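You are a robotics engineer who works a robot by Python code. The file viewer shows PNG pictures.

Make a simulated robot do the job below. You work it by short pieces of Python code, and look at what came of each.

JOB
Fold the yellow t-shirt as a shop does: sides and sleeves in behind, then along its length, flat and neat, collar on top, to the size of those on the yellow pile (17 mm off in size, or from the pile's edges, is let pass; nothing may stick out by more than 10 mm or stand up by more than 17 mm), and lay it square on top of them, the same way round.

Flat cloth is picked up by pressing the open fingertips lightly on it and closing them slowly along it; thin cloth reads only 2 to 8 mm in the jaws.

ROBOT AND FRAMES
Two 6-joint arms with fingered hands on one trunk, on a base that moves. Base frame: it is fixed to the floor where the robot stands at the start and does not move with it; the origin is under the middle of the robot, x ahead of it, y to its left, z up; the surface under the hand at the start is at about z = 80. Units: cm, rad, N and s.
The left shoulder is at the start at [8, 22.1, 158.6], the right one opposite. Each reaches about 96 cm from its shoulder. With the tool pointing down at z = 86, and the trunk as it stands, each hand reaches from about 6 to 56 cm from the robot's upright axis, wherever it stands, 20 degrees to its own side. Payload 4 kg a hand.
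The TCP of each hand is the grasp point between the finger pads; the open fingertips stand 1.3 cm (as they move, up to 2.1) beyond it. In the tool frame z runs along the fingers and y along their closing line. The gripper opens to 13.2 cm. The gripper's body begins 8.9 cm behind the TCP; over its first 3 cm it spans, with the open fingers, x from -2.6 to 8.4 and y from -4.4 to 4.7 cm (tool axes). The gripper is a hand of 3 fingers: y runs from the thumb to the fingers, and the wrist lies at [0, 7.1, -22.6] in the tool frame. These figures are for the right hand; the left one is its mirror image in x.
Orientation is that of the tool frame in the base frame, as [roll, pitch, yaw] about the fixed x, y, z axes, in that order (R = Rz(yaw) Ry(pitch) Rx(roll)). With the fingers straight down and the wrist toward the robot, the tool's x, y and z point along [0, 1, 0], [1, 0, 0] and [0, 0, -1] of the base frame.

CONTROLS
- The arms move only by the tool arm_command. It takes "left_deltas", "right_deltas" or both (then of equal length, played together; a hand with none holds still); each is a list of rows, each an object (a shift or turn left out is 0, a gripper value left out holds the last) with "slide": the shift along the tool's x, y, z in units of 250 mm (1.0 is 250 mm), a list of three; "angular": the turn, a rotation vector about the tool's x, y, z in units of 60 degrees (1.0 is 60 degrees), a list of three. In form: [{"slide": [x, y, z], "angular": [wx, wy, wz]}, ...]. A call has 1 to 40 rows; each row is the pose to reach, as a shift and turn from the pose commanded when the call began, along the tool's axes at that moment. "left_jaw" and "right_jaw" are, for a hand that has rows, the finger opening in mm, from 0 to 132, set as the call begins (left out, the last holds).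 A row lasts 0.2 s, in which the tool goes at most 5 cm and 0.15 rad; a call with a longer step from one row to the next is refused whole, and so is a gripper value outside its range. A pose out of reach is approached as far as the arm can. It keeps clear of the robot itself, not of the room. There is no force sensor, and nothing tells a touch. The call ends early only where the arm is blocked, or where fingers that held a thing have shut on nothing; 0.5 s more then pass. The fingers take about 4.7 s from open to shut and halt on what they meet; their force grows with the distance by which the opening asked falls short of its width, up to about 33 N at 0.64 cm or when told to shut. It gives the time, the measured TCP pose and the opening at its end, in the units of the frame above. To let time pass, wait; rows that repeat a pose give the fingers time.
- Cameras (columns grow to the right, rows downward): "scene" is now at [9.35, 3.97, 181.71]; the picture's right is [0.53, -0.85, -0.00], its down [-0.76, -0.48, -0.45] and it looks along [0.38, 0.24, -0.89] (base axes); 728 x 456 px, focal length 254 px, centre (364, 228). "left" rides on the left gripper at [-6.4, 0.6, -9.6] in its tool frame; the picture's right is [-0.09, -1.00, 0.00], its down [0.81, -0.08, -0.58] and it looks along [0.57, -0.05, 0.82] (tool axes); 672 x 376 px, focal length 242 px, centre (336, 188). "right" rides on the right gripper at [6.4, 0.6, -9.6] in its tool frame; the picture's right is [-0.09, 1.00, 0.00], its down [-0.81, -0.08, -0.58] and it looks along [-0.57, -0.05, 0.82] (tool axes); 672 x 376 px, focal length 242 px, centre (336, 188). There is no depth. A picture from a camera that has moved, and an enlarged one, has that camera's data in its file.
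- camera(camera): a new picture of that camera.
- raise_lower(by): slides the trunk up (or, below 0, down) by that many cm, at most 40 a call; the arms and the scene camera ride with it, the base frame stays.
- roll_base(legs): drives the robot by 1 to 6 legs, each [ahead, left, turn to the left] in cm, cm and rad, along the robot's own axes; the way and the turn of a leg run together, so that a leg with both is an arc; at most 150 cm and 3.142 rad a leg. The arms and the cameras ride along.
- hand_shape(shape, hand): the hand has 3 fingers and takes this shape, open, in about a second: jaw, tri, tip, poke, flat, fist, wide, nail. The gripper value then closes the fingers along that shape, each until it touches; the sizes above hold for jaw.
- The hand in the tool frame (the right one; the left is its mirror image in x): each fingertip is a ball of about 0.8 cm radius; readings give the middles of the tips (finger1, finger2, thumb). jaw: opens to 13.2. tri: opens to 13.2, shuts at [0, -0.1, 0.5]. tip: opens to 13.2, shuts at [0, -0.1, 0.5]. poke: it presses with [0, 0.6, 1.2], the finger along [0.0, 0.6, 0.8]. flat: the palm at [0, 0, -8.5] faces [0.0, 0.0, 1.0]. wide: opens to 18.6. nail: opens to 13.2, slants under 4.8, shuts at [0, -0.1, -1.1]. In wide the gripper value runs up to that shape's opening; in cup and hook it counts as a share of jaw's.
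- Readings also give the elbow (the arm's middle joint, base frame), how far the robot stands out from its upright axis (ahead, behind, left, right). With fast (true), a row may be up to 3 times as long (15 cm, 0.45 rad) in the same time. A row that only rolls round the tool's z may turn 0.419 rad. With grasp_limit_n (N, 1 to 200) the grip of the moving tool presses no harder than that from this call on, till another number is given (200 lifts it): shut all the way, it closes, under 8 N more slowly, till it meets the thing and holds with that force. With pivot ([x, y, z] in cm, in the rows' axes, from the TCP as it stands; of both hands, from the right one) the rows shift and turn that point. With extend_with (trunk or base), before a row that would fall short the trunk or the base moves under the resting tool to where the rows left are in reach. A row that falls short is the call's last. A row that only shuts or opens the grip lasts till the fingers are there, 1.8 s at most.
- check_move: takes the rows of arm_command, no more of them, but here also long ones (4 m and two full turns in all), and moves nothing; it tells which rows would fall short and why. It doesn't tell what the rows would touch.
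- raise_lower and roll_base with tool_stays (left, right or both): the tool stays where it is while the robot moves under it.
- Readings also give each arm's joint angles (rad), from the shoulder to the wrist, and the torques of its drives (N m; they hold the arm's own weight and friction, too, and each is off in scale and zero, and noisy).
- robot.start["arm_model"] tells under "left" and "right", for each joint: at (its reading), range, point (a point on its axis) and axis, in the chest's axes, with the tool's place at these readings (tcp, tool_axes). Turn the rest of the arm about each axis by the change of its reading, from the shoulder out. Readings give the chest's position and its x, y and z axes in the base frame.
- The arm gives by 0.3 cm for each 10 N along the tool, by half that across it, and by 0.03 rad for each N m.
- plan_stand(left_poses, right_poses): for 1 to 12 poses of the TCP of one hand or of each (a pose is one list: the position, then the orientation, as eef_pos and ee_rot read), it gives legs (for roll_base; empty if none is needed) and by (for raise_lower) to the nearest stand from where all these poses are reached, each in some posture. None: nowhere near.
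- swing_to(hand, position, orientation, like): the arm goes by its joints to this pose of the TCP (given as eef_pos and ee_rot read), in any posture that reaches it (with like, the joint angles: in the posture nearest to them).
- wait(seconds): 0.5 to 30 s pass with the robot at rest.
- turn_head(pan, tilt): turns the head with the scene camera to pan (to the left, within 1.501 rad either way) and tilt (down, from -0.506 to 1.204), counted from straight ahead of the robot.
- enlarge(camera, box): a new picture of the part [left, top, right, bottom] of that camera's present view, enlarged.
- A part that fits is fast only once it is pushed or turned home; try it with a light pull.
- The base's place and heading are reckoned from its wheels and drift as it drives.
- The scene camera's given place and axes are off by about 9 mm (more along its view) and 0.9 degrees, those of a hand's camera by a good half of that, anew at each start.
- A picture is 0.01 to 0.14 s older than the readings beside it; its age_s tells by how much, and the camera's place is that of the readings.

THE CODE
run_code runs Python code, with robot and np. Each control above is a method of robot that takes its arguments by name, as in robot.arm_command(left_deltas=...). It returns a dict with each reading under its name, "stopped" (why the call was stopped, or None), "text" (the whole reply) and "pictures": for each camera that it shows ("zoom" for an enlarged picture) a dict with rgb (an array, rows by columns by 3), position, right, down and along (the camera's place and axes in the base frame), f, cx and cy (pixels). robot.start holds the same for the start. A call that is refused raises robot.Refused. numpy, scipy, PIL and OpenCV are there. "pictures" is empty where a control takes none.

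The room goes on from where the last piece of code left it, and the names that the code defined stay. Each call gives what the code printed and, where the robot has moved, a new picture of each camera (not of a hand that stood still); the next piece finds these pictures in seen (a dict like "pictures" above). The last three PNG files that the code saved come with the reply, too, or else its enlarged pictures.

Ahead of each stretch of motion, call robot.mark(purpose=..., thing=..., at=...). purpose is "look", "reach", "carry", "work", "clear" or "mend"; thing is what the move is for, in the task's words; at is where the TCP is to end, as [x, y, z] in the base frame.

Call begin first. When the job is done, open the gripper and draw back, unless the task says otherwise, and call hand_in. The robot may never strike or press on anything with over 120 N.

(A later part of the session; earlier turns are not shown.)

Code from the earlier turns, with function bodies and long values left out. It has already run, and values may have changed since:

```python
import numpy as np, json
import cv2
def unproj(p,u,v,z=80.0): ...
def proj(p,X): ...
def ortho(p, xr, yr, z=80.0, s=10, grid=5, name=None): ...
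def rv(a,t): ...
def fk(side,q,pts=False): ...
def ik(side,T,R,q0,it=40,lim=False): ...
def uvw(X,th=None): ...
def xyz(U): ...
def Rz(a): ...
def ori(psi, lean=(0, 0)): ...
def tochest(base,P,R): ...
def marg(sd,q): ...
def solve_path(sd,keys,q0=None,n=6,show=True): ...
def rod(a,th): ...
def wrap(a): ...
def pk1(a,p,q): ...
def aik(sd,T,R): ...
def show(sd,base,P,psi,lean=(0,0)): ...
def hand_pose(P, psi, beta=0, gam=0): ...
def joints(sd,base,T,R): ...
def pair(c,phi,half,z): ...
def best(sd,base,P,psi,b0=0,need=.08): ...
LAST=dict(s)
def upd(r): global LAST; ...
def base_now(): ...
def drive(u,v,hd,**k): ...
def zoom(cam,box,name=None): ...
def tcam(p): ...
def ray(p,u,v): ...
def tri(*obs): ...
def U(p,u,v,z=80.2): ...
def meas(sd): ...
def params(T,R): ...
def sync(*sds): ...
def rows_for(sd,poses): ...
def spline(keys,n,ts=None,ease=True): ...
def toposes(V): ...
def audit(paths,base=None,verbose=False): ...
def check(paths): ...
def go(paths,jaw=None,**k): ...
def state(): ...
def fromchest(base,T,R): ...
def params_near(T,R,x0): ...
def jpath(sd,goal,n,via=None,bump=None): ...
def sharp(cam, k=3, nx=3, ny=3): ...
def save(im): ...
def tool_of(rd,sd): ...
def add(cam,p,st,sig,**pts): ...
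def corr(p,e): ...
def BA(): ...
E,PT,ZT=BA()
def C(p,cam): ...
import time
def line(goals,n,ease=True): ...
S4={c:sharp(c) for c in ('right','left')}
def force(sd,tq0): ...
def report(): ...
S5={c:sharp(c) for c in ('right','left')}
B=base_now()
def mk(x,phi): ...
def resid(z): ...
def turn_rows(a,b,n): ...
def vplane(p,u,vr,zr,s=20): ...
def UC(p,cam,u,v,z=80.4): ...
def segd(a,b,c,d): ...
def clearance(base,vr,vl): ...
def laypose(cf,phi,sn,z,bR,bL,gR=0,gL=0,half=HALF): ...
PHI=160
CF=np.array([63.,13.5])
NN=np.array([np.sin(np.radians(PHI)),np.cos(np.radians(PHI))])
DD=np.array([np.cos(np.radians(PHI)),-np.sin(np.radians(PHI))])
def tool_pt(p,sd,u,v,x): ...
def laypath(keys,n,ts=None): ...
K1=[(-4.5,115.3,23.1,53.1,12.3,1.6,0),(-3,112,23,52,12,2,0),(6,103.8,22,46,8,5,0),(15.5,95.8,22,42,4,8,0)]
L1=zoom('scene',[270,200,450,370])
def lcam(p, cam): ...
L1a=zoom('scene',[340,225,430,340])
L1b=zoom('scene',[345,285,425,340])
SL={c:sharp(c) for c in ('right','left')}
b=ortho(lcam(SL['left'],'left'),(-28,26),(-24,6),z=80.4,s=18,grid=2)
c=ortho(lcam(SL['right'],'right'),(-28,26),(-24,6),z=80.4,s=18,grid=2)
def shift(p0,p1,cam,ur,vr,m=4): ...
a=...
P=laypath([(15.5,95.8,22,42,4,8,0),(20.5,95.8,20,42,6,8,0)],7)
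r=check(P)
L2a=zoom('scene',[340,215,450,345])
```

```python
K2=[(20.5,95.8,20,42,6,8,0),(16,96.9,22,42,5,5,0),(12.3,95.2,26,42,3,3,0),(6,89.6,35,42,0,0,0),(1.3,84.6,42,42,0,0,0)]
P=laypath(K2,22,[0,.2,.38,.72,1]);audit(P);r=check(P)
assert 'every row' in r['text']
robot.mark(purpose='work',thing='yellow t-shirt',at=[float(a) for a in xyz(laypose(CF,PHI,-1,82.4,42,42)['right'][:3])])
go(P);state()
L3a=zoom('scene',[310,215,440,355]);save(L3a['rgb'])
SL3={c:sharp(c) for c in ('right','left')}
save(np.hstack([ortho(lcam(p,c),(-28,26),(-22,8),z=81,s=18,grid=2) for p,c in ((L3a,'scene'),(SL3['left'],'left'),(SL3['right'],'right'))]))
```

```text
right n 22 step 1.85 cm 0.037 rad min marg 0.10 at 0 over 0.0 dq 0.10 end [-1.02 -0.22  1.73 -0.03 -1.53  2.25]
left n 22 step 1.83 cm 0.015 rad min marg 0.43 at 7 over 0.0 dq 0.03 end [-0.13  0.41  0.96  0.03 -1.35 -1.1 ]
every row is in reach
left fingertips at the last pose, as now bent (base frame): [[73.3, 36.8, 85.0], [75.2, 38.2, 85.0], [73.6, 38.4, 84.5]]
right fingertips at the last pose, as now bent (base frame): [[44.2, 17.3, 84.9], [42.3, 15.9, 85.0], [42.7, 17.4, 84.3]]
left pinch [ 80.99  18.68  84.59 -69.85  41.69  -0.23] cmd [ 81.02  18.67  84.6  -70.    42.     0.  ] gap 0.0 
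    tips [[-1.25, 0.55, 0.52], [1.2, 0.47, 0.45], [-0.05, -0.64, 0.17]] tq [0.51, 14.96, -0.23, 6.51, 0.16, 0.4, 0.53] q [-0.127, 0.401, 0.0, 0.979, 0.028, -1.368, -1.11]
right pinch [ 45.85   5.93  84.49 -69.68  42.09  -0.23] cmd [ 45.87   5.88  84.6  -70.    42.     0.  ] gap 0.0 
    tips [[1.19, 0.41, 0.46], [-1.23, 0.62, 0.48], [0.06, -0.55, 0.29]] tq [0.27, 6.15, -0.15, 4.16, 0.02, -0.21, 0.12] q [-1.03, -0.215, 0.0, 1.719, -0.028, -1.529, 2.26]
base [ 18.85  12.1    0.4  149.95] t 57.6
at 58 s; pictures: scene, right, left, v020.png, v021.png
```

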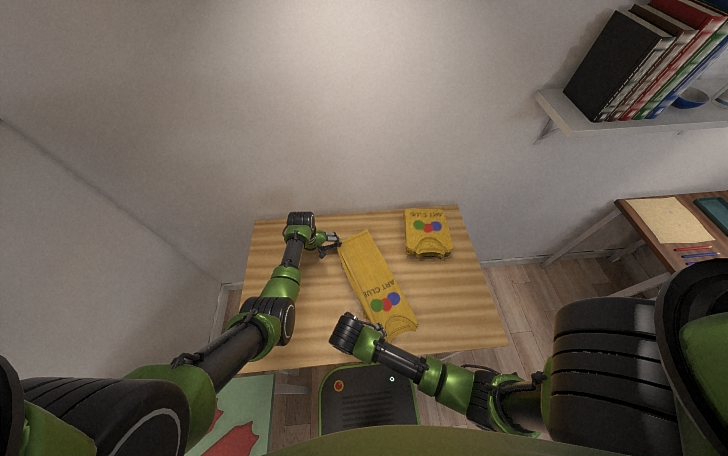

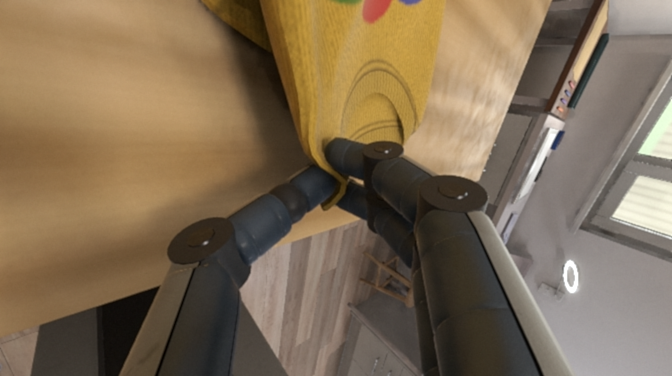

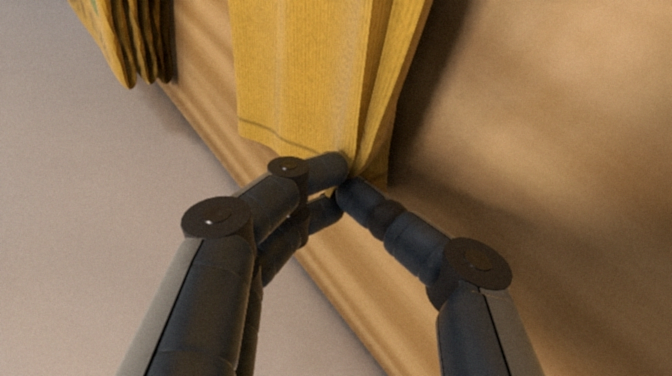

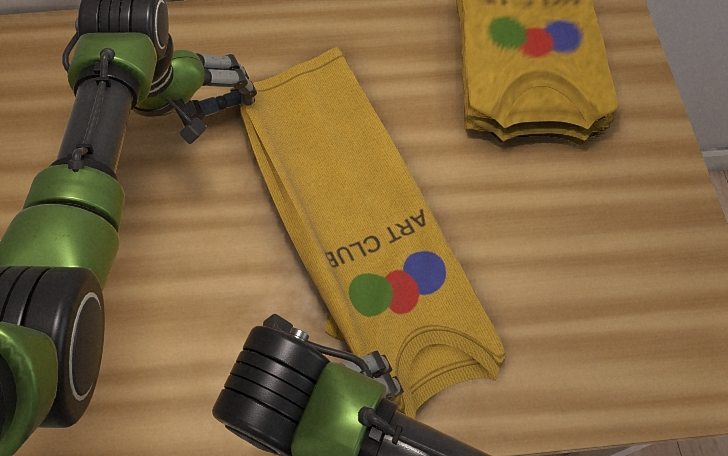

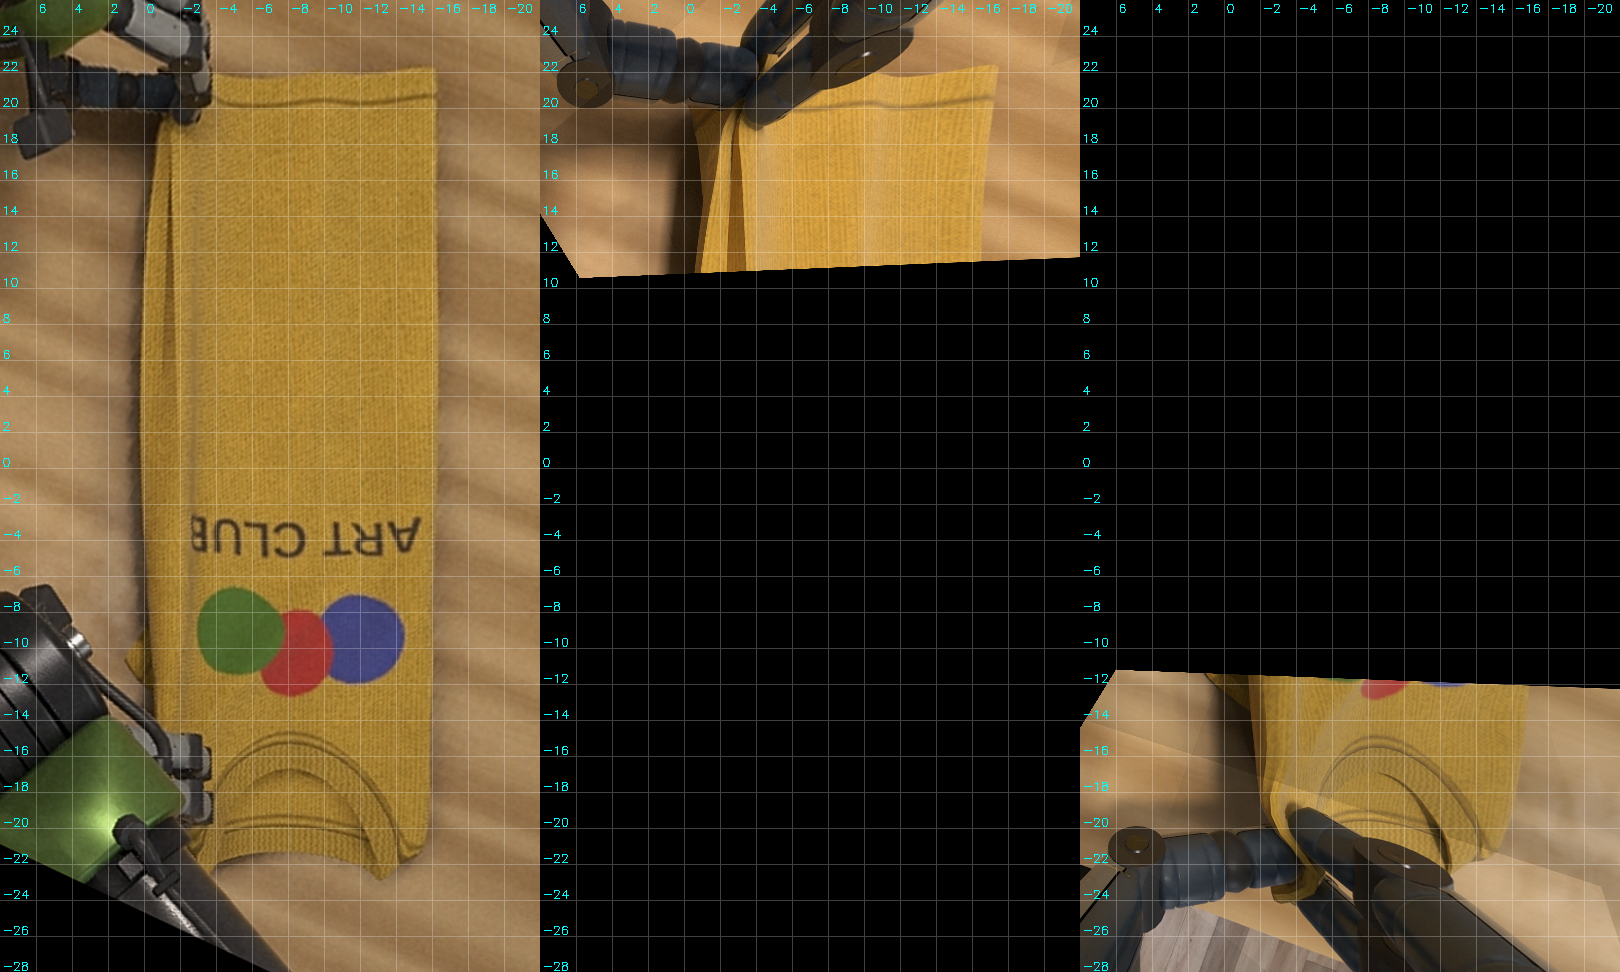

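```python
def br(im,g=1.5): return np.clip(255*(im/255.)**(1/g),0,255).astype(np.uint8)
time.sleep(1)
save(br(np.vstack([SL3['left']['rgb'][0:750,500:1600],SL3['right']['rgb'][0:750,500:1600]])))
save(br(zoom('scene',[325,230,385,290])['rgb']))
def UL(p,cam,u,v,z=80.3): return unproj(lcam(p,cam),u,v,z)
print([UL(SL3['left'],'left',*p) for p in [(1164,555),(1175,400),(1200,280)]])
```

```text
[array([19.99, -0.66, 80.3 ]), array([16.77, -1.27, 80.3 ]), array([14.62, -1.36, 80.3 ])]
at 58 s; pictures: v022.png, v023.png
```

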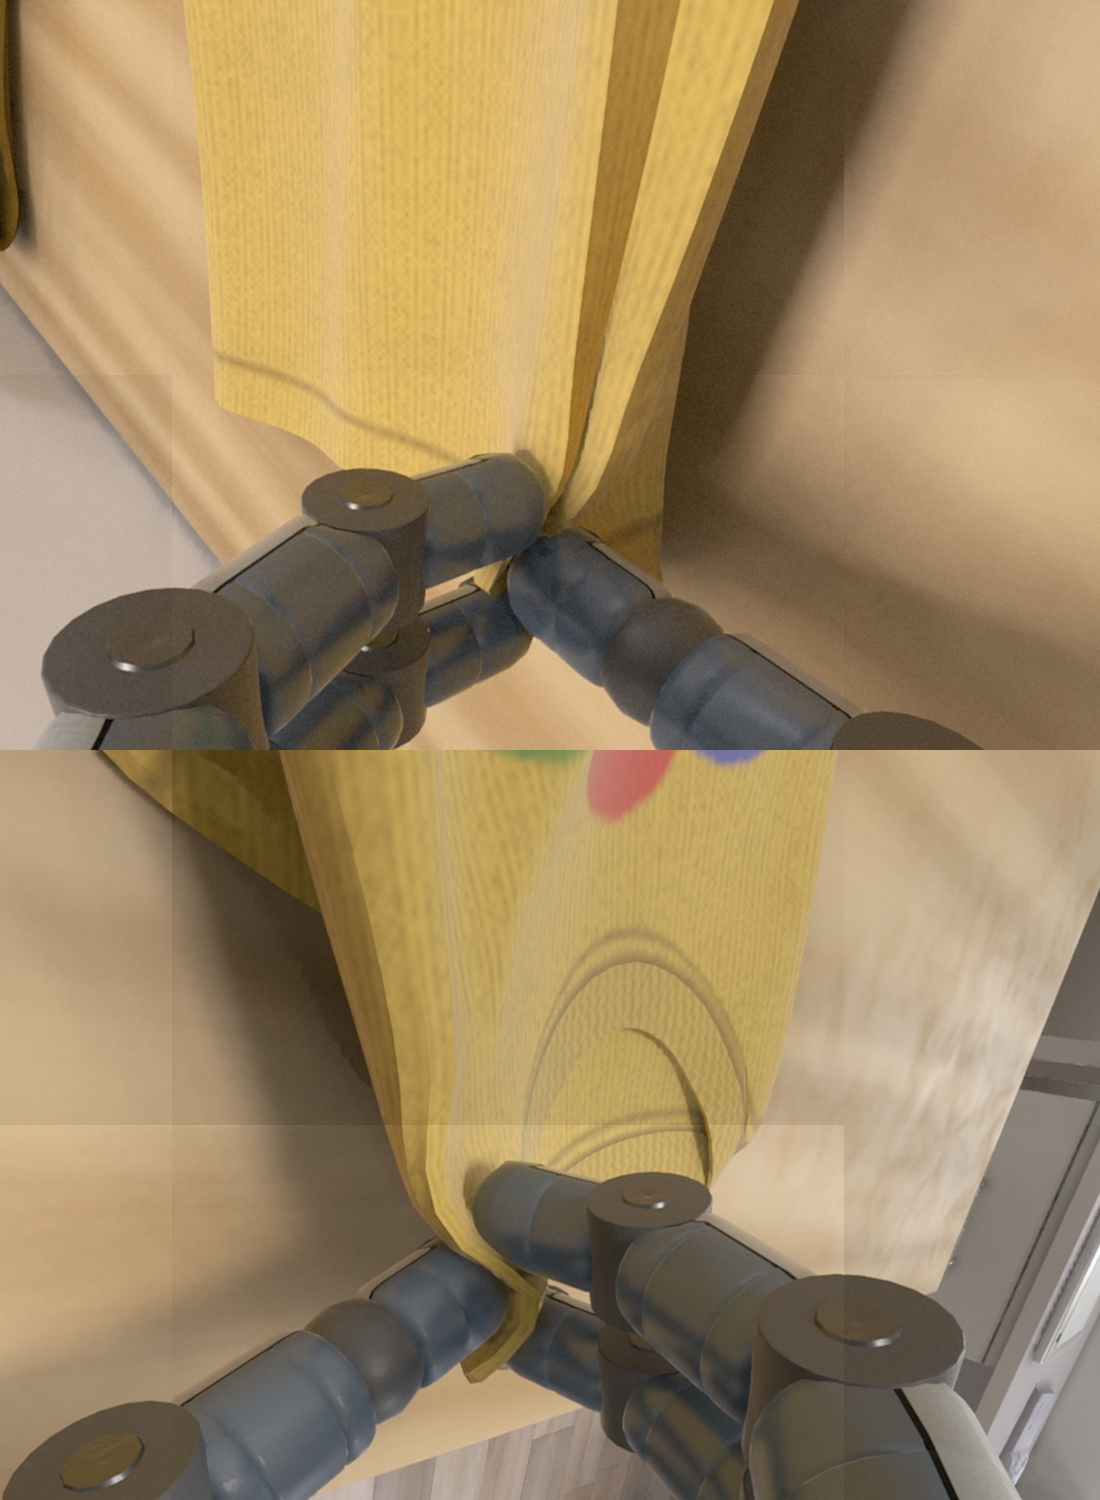

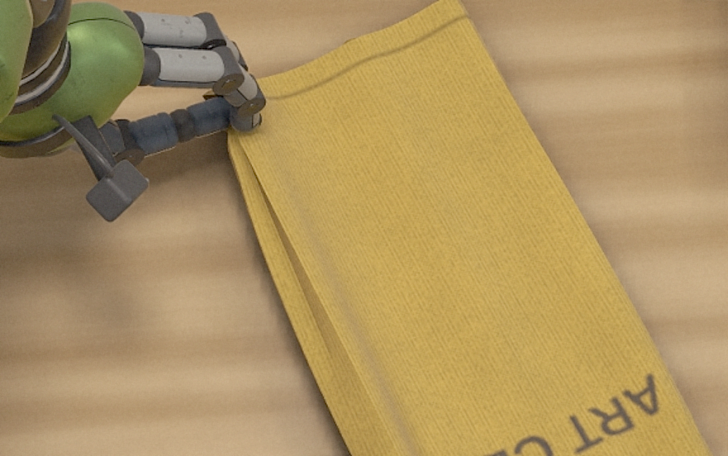

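```python
K3=[(1.3,84.6,42,42,0,0,0),(8,90.8,35,42,0,0,0),(13.3,95.6,27,42,3,3,0),(16,96,25,42,4,4,0),(15.2,94.2,26,42,3,3,0),(11.6,89.8,33,42,1,1,0),(8,86,39,42,0,0,0),(6.3,84.6,42,42,0,0,0),(3.8,83.8,42,42,0,0,0),(2.0,83.0,42,42,0,0,0)]
ts=np.cumsum([0,4,3.5,2.5,2,3.5,3.5,2,2.5,2]);ts/=ts[-1]
P=laypath(K3,32,ts);audit(P);r=check(P)
assert 'every row' in r['text']
robot.mark(purpose='mend',thing='yellow t-shirt',at=[float(a) for a in xyz(laypose(CF,PHI,-.7,82.4,42,42)['right'][:3])])
go(P);state()
L4a=zoom('scene',[310,215,440,355]);save(L4a['rgb'])
SL4={c:sharp(c) for c in ('right','left')}
save(br(np.vstack([SL4['left']['rgb'][0:750,500:1600],SL4['right']['rgb'][0:750,500:1600]])))
save(np.hstack([ortho(lcam(p,c),(-28,26),(-22,8),z=81,s=18,grid=2) for p,c in ((L4a,'scene'),)]))
```

```text
right n 32 step 2.21 cm 0.052 rad min marg 0.19 at 13 over 0.0 dq 0.12 end [-1.   -0.23  1.68 -0.03 -1.48  2.23]
left n 32 step 2.19 cm 0.020 rad min marg 0.44 at 10 over 0.0 dq 0.04 end [-0.14  0.44  0.85  0.03 -1.28 -1.1 ]
every row is in reach
left fingertips at the last pose, as now bent (base frame): [[73.7, 36.2, 83.4], [75.6, 37.6, 83.4], [74.0, 37.8, 82.9]]
right fingertips at the last pose, as now bent (base frame): [[44.6, 16.7, 83.3], [42.6, 15.3, 83.4], [43.1, 16.8, 82.7]]
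left pinch [ 81.19  17.97  82.92 -69.88  41.92   0.08] cmd [ 81.26  18.02  83.   -70.    42.     0.  ] gap 0.0 
    tips [[-1.25, 0.55, 0.52], [1.2, 0.47, 0.45], [-0.05, -0.64, 0.17]] tq [1.27, 16.35, -0.26, 6.26, 0.17, 0.52, 0.45] q [-0.141, 0.429, 0.0, 0.881, 0.03, -1.293, -1.096]
right pinch [ 46.06   5.27  82.95 -69.88  42.09   0.08] cmd [ 46.11   5.22  83.   -70.    42.     0.  ] gap 0.0 
    tips [[1.19, 0.41, 0.46], [-1.23, 0.62, 0.48], [0.06, -0.55, 0.29]] tq [-0.99, 5.9, -0.19, 4.1, 0.09, -0.13, 0.22] q [-1.014, -0.22, 0.0, 1.679, -0.031, -1.48, 2.246]
base [ 18.85  12.1    0.4  149.95] t 64.3
at 64 s; pictures: scene, right, left, v024.png, v025.png, v026.png
```

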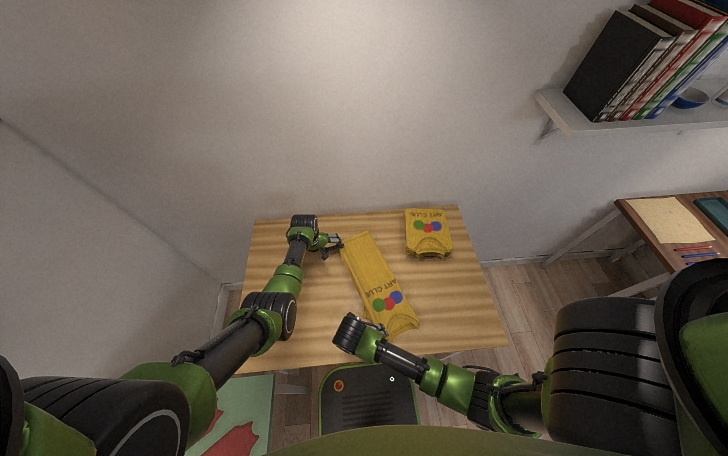

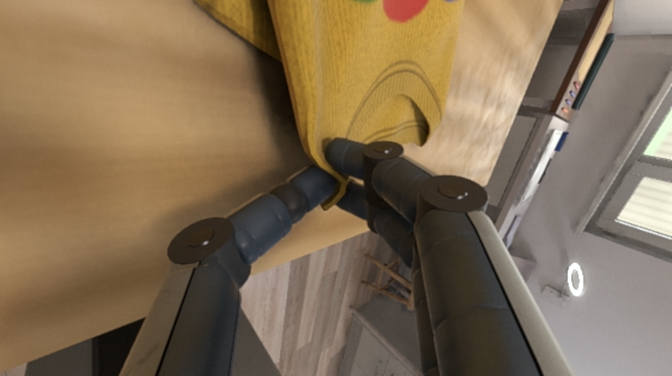

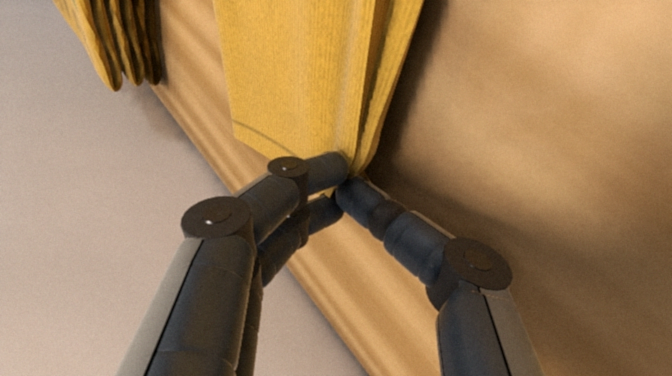

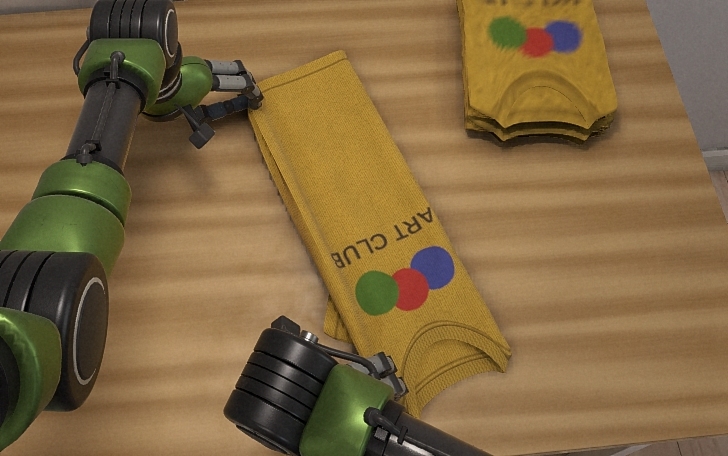

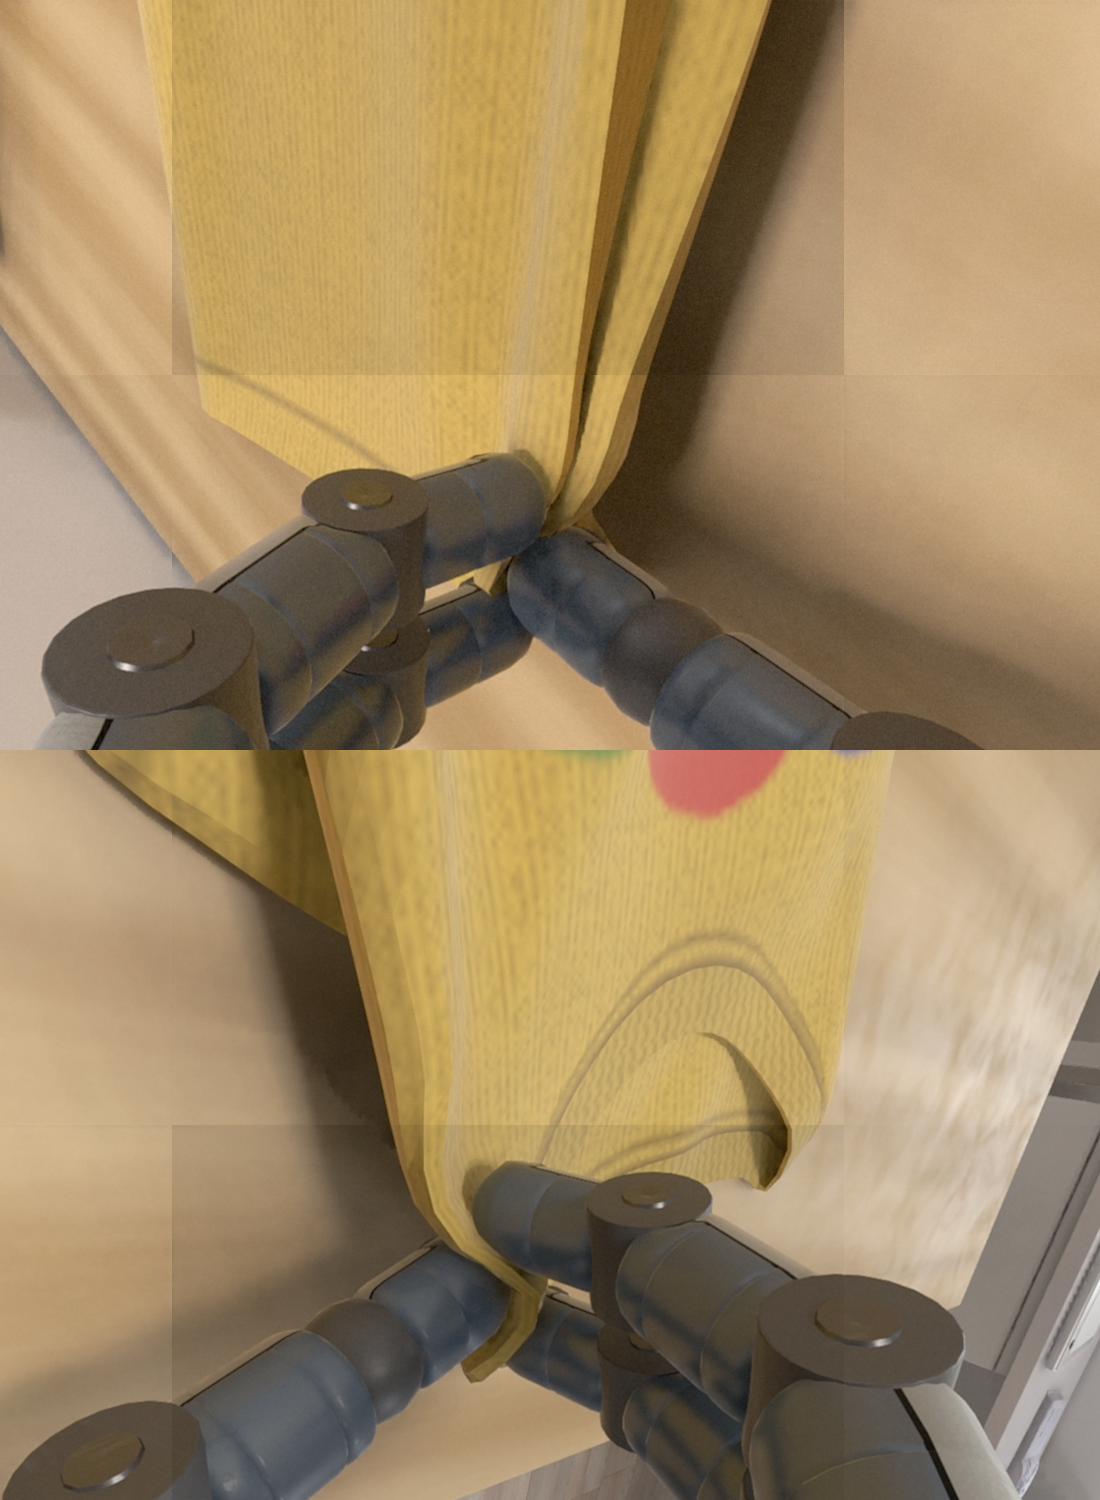

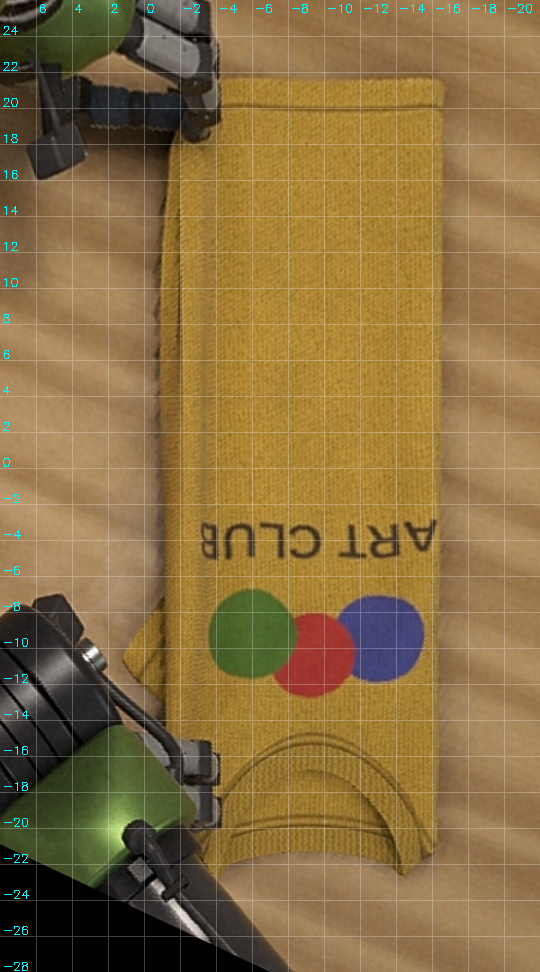

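```python
P=laypath([(2.0,83.0,42,42,0,0,0),(-1.4,82.3,42,42,0,0,0)],7);audit(P);r=check(P)
assert 'every row' in r['text']
robot.mark(purpose='work',thing='yellow t-shirt',at=[float(a) for a in xyz(P['right'][-1][:3])])
go(P);state()
L5a=zoom('scene',[310,215,440,355]);save(L5a['rgb'])
SL5={c:sharp(c) for c in ('right','left')}
save(br(np.vstack([SL5['left']['rgb'][0:750,500:1600],SL5['right']['rgb'][0:750,500:1600]])))
save(np.hstack([ortho(lcam(p,c),(-28,26),(-22,8),z=81,s=18,grid=2) for p,c in ((L5a,'scene'),)]))
```

```text
right n 7 step 0.78 cm 0.000 rad min marg 0.53 at 0 over 0.0 dq 0.02 end [-1.09 -0.16  1.6  -0.02 -1.47  2.32]
left n 7 step 0.78 cm 0.000 rad min marg 0.72 at 6 over 0.0 dq 0.01 end [-0.08  0.39  0.91  0.04 -1.29 -1.16]
every row is in reach
left fingertips at the last pose, as now bent (base frame): [[71.7, 39.0, 82.7], [73.7, 40.4, 82.7], [72.1, 40.6, 82.1]]
right fingertips at the last pose, as now bent (base frame): [[42.7, 19.5, 82.6], [40.7, 18.1, 82.7], [41.2, 19.6, 82.0]]
left pinch [ 80.1   21.2   82.28 -69.88  41.97   0.08] cmd [ 80.09  21.21  82.3  -70.    42.     0.  ] gap 0.0 
    tips [[-1.25, 0.55, 0.52], [1.2, 0.47, 0.45], [-0.05, -0.64, 0.17]] tq [0.14, 14.5, -0.11, 6.29, 0.03, 0.37, 0.56] q [-0.08, 0.384, 0.0, 0.932, 0.031, -1.299, -1.157]
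right pinch [ 44.89   8.5   82.21 -70.    42.09   0.08] cmd [ 44.95   8.42  82.3  -70.    42.     0.  ] gap 0.0 
    tips [[1.19, 0.41, 0.46], [-1.23, 0.62, 0.48], [0.06, -0.55, 0.29]] tq [-0.21, 6.89, -0.29, 4.17, 0.11, -0.15, 0.15] q [-1.1, -0.157, 0.0, 1.599, -0.03, -1.466, 2.332]
base [ 18.85  12.1    0.4  149.95] t 66.4
at 66 s; pictures: scene, right, left, v027.png, v028.png, v029.png
```

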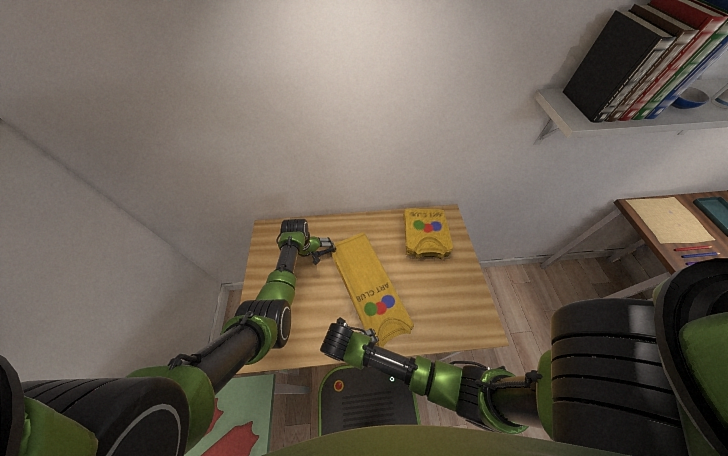

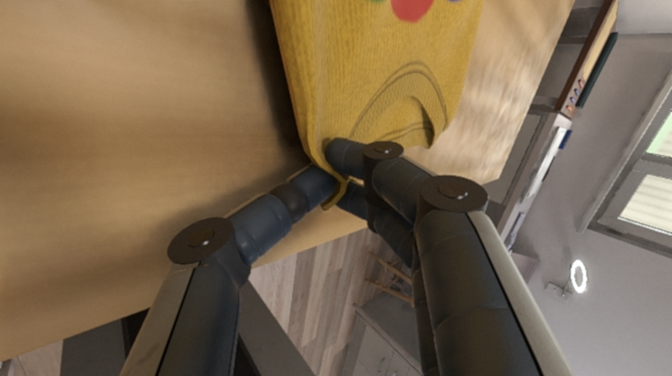

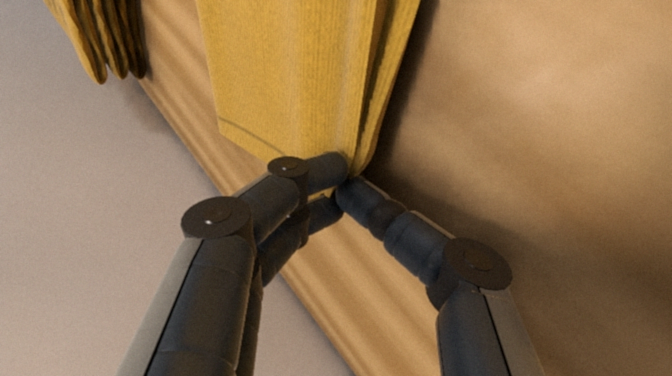

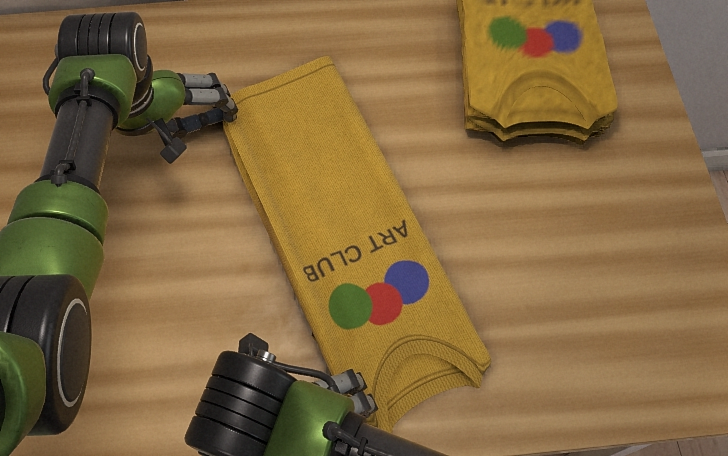

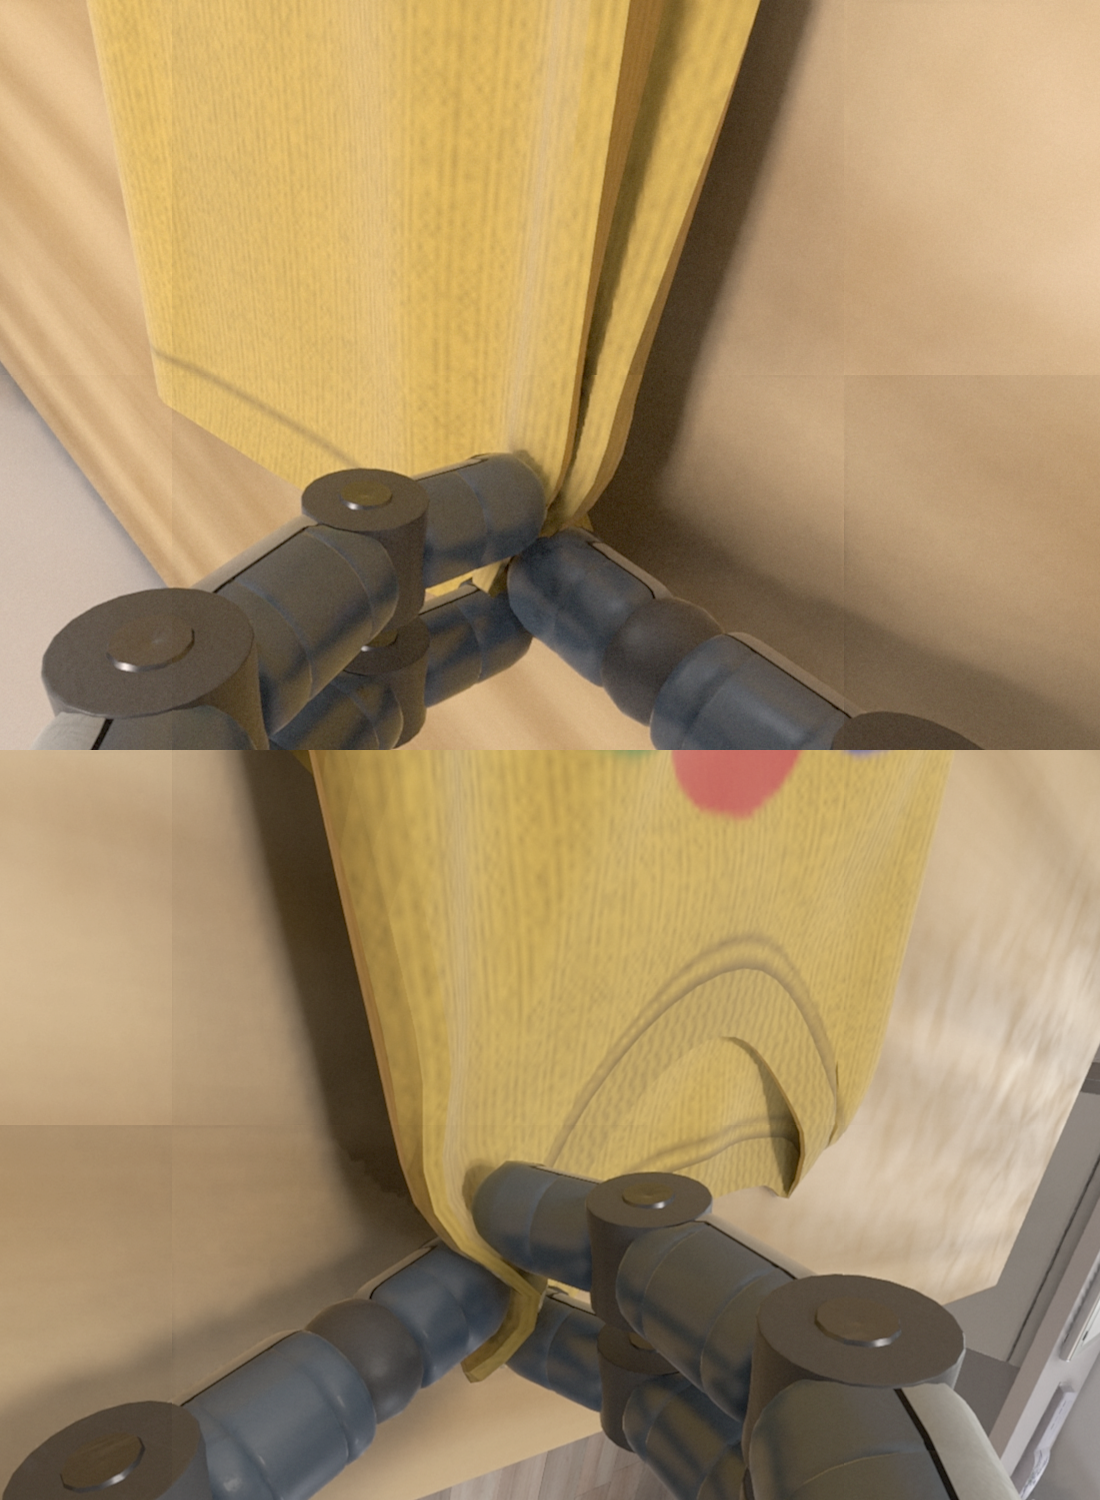

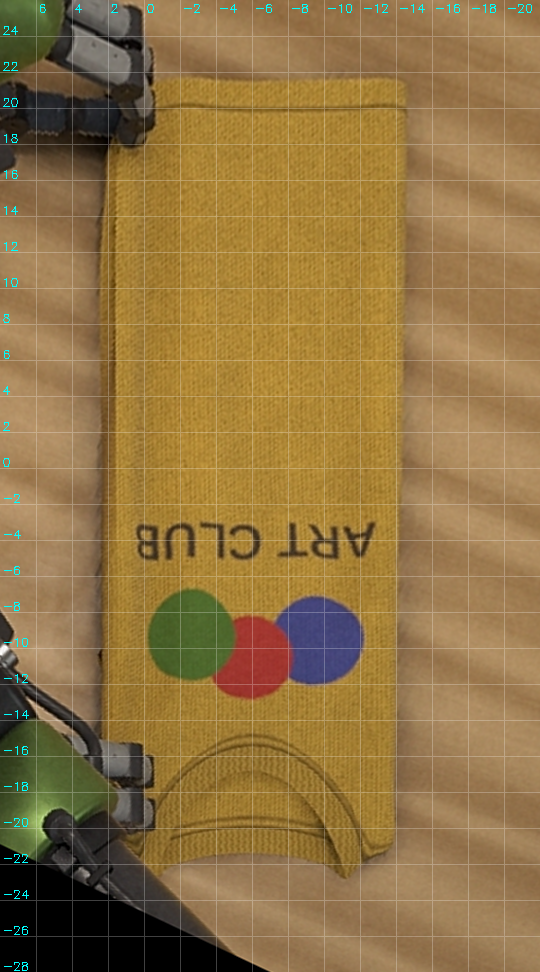

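```python
P=laypath([(-1.4,82.3,42,42,0,0,0),(-1.7,82.55,42,42,0,0,0),(-2.6,82.6,42,42,0,0,0),(-5,83,41,41,0,0,0),(-6.5,87,36,36,0,0,0)],15,[0,.25,.42,.68,1]);audit(P);r=check(P)
assert 'every row' in r['text']
robot.mark(purpose='clear',thing='yellow t-shirt',at=[float(a) for a in xyz(P['right'][-1][:3])])
go(P,jaw=18);state()
L6a=zoom('scene',[310,215,440,355]);save(L6a['rgb'])
SL6={c:sharp(c) for c in ('right','left')}
save(br(np.vstack([SL6['left']['rgb'][0:750,400:1500],SL6['right']['rgb'][0:750,500:1600]])))
save(np.hstack([ortho(lcam(p,c),(-28,26),(-22,8),z=81,s=18,grid=2) for p,c in ((L6a,'scene'),)]))
```

```text
right n 15 step 1.05 cm 0.019 rad min marg 0.45 at 14 over 0.0 dq 0.04 end [-1.15 -0.14  1.74  0.05 -1.56  2.38]
left n 15 step 1.05 cm 0.019 rad min marg 0.46 at 14 over 0.0 dq 0.05 end [-0.03  0.3   1.21 -0.06 -1.55 -1.2 ]
every row is in reach
left fingertips at the last pose, as now bent (base frame): [[68.9, 43.2, 87.4], [70.8, 44.6, 87.3], [69.3, 44.8, 86.9]]
right fingertips at the last pose, as now bent (base frame): [[39.8, 23.7, 87.3], [37.9, 22.3, 87.3], [38.3, 23.9, 86.8]]
left pinch [ 78.33  26.03  87.02 -69.72  36.02   0.  ] cmd [ 78.35  26.    87.   -70.    36.     0.  ] gap 1.85 
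    tips [[-1.17, 1.76, 0.55], [1.22, 1.69, 0.42], [-0.01, -1.84, 0.43]] tq [-0.09, 13.08, -0.16, 6.66, -0.01, 0.08, 0.51] q [-0.028, 0.298, 0.0, 1.232, -0.066, -1.553, -1.196]
right pinch [ 43.14  13.28  86.93 -69.79  36.3   -0.07] cmd [ 43.2   13.21  87.   -70.    36.     0.  ] gap 1.92 
    tips [[1.19, 1.65, 0.5], [-1.26, 1.66, 0.51], [0.01, -1.88, 0.36]] tq [0.11, 8.87, -0.23, 4.34, -0.05, -0.17, 0.02] q [-1.159, -0.127, 0.0, 1.737, 0.044, -1.562, 2.388]
base [ 18.85  12.1    0.4  149.95] t 70.6
at 71 s; pictures: scene, right, left, v030.png, v031.png, v032.png
```

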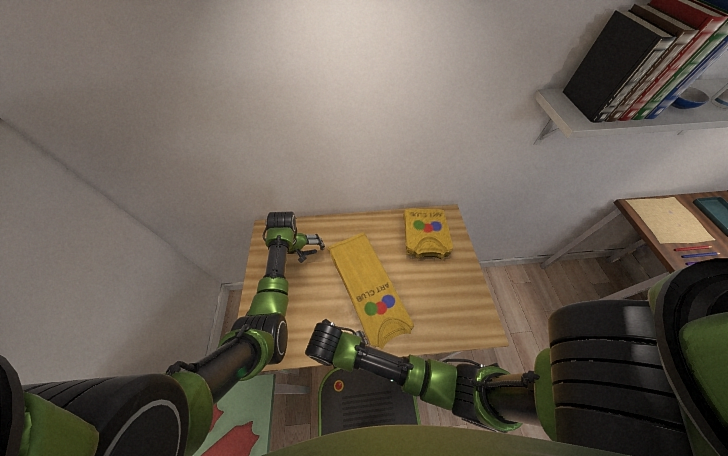

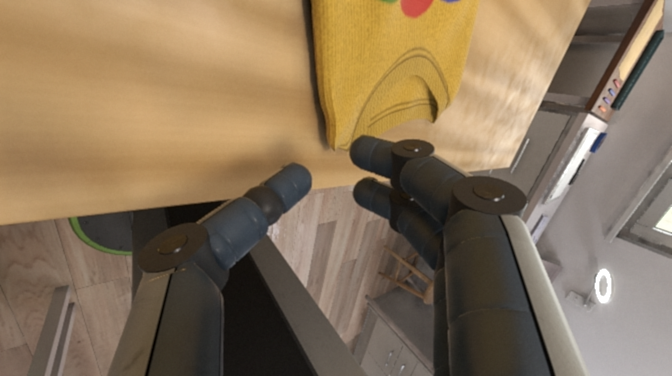

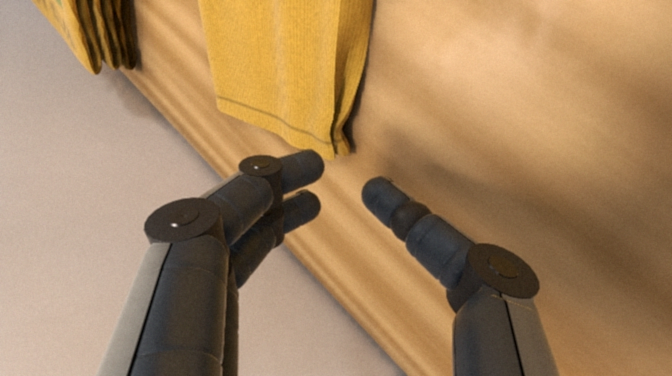

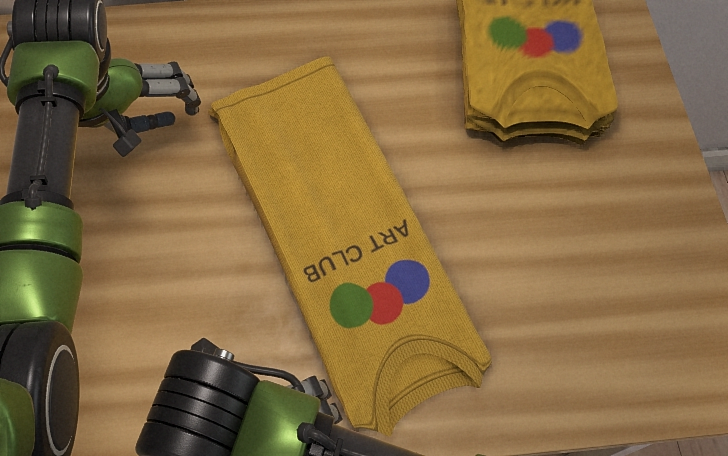

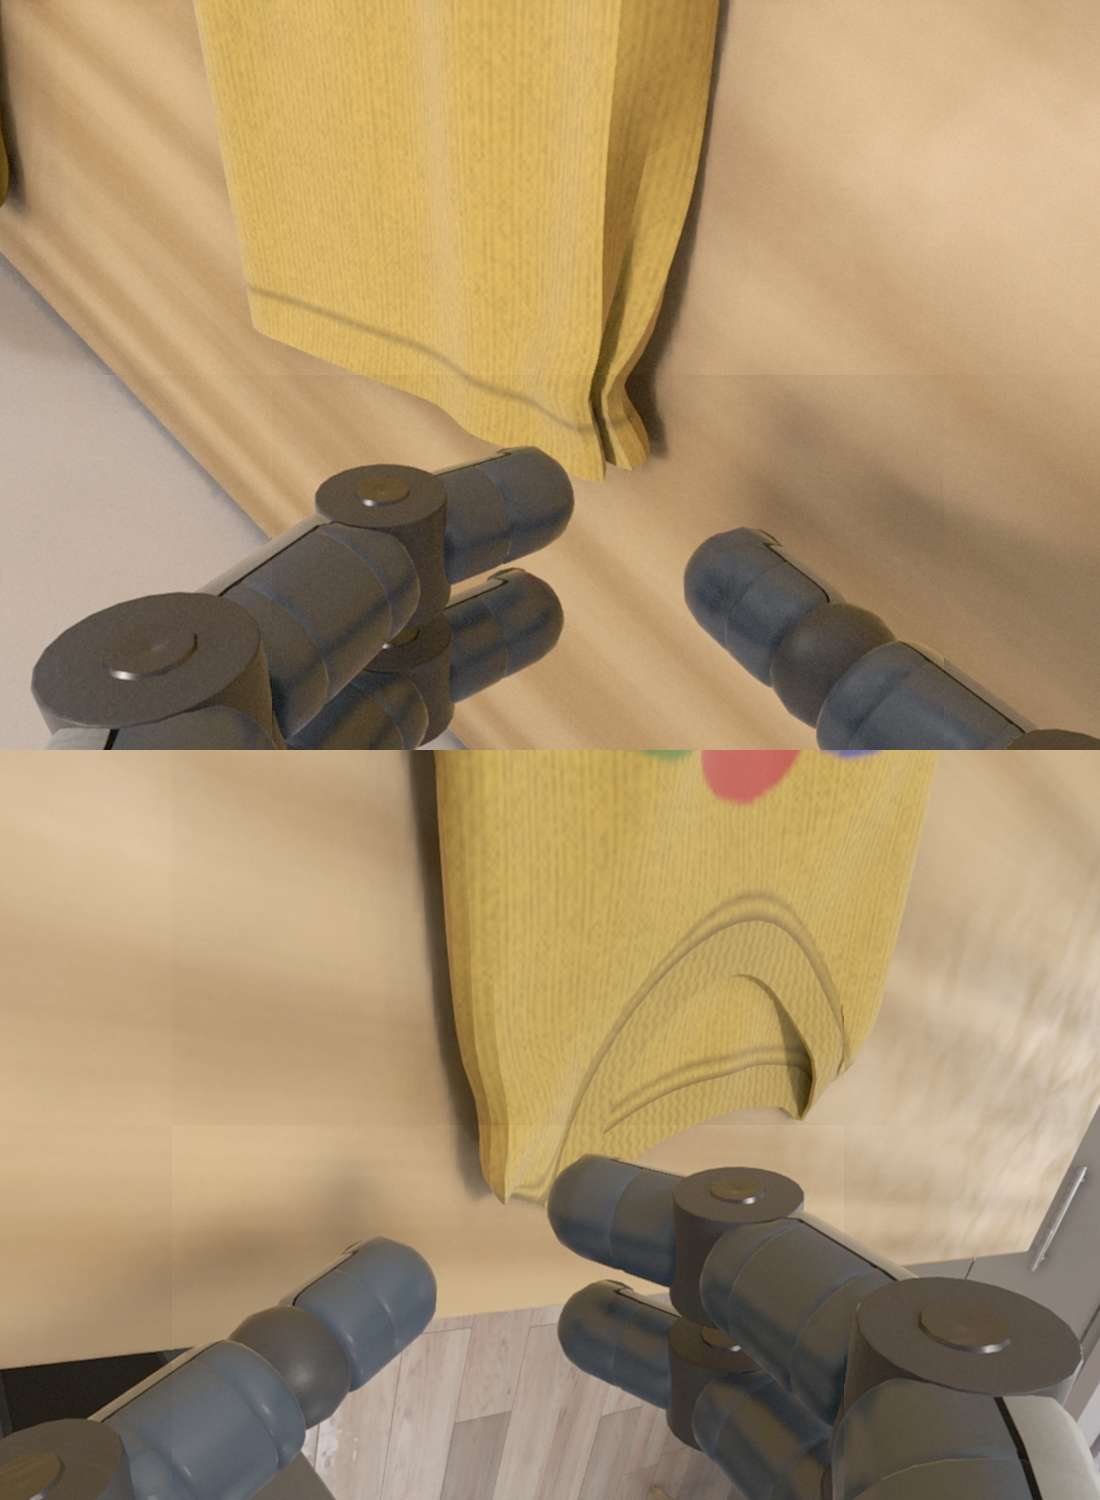

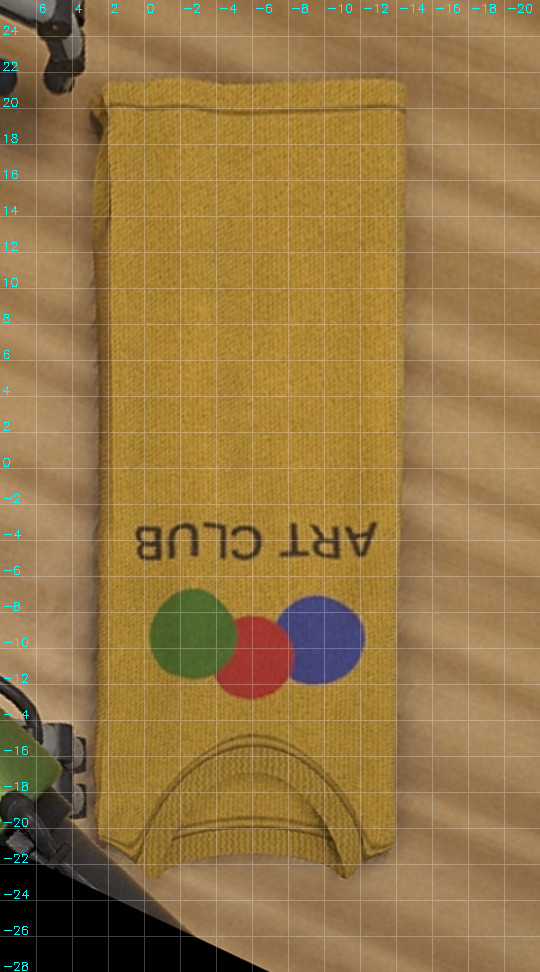

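```python
Z1=zoom('scene',[322,228,378,272]);save(br(Z1['rgb'],1.3))
Z2=zoom('left',[200,60,400,180]);save(br(Z2['rgb'],1.2))
Z3=zoom('scene',[355,305,420,355]);save(br(Z3['rgb'],1.3))
```

```text
at 71 s; pictures: v033.png, v034.png, v035.png
```

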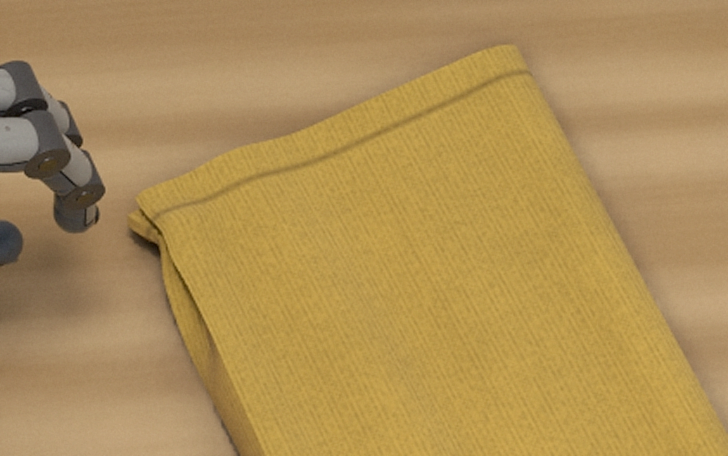

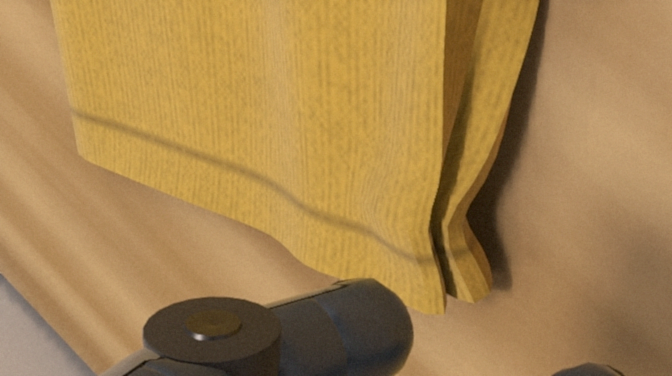

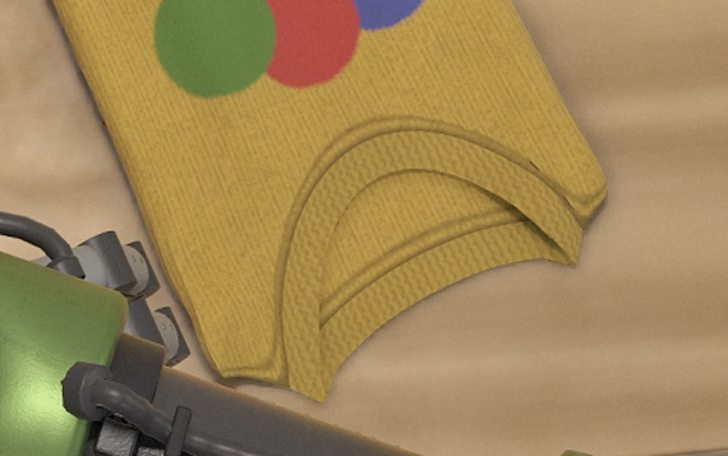

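```python
def triL(*obs):
    A=np.zeros((3,3));b=np.zeros(3);rs=[ray(lcam(p,c),u,v) for p,c,u,v in obs]
    for o,d in rs:
        M=np.eye(3)-np.outer(d,d);A+=M;b+=M@o
    X=np.linalg.solve(A,b)
    return X,round(float(max(np.linalg.norm(np.cross(X-o,d)) for o,d in rs)),2)
print('upper ridge tip',triL((Z1,'scene',138,197),(Z2,'left',443,314)))
print('upper ridge hemline',triL((Z1,'scene',154,219),(Z2,'left',428,260)))
print('lower ridge tip',triL((Z1,'scene',129,216),(Z2,'left',478,303)))
print('fold1 corner',triL((Z1,'scene',514,45),(Z2,'left',79,153)))
print('fold1 hemline',triL((Z1,'scene',530,71),(Z2,'left',72,112)))
R6=SL6['right']
print('shoulder corner',triL((Z3,'scene',222,378),(R6,'right',1008,453)))
print('collar tip far',triL((Z3,'scene',577,265),(R6,'right',1303,368)))
print('neck low',triL((Z3,'scene',418,170),(R6,'right',1240,224)))
print('red low',triL((Z3,'scene',303,88),(R6,'right',1240,53)))
```

```text
upper ridge tip (array([21.18,  2.19, 81.02]), 0.07)
upper ridge hemline (array([19.54,  2.04, 81.73]), 0.09)
lower ridge tip (array([20.87,  2.78, 80.37]), 0.08)
fold1 corner (array([ 21.64, -14.74,  80.37]), 0.01)
fold1 hemline (array([ 20.22, -14.81,  80.33]), 0.01)
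shoulder corner (array([-20.72,   2.56,  81.57]), 0.01)
collar tip far (array([-22.83, -11.43,  80.52]), 0.01)
neck low (array([-17.23,  -7.69,  80.18]), 0.06)
red low (array([-12.89,  -4.81,  82.06]), 0.02)
at 71 s; pictures: none, as the robot has not moved
```

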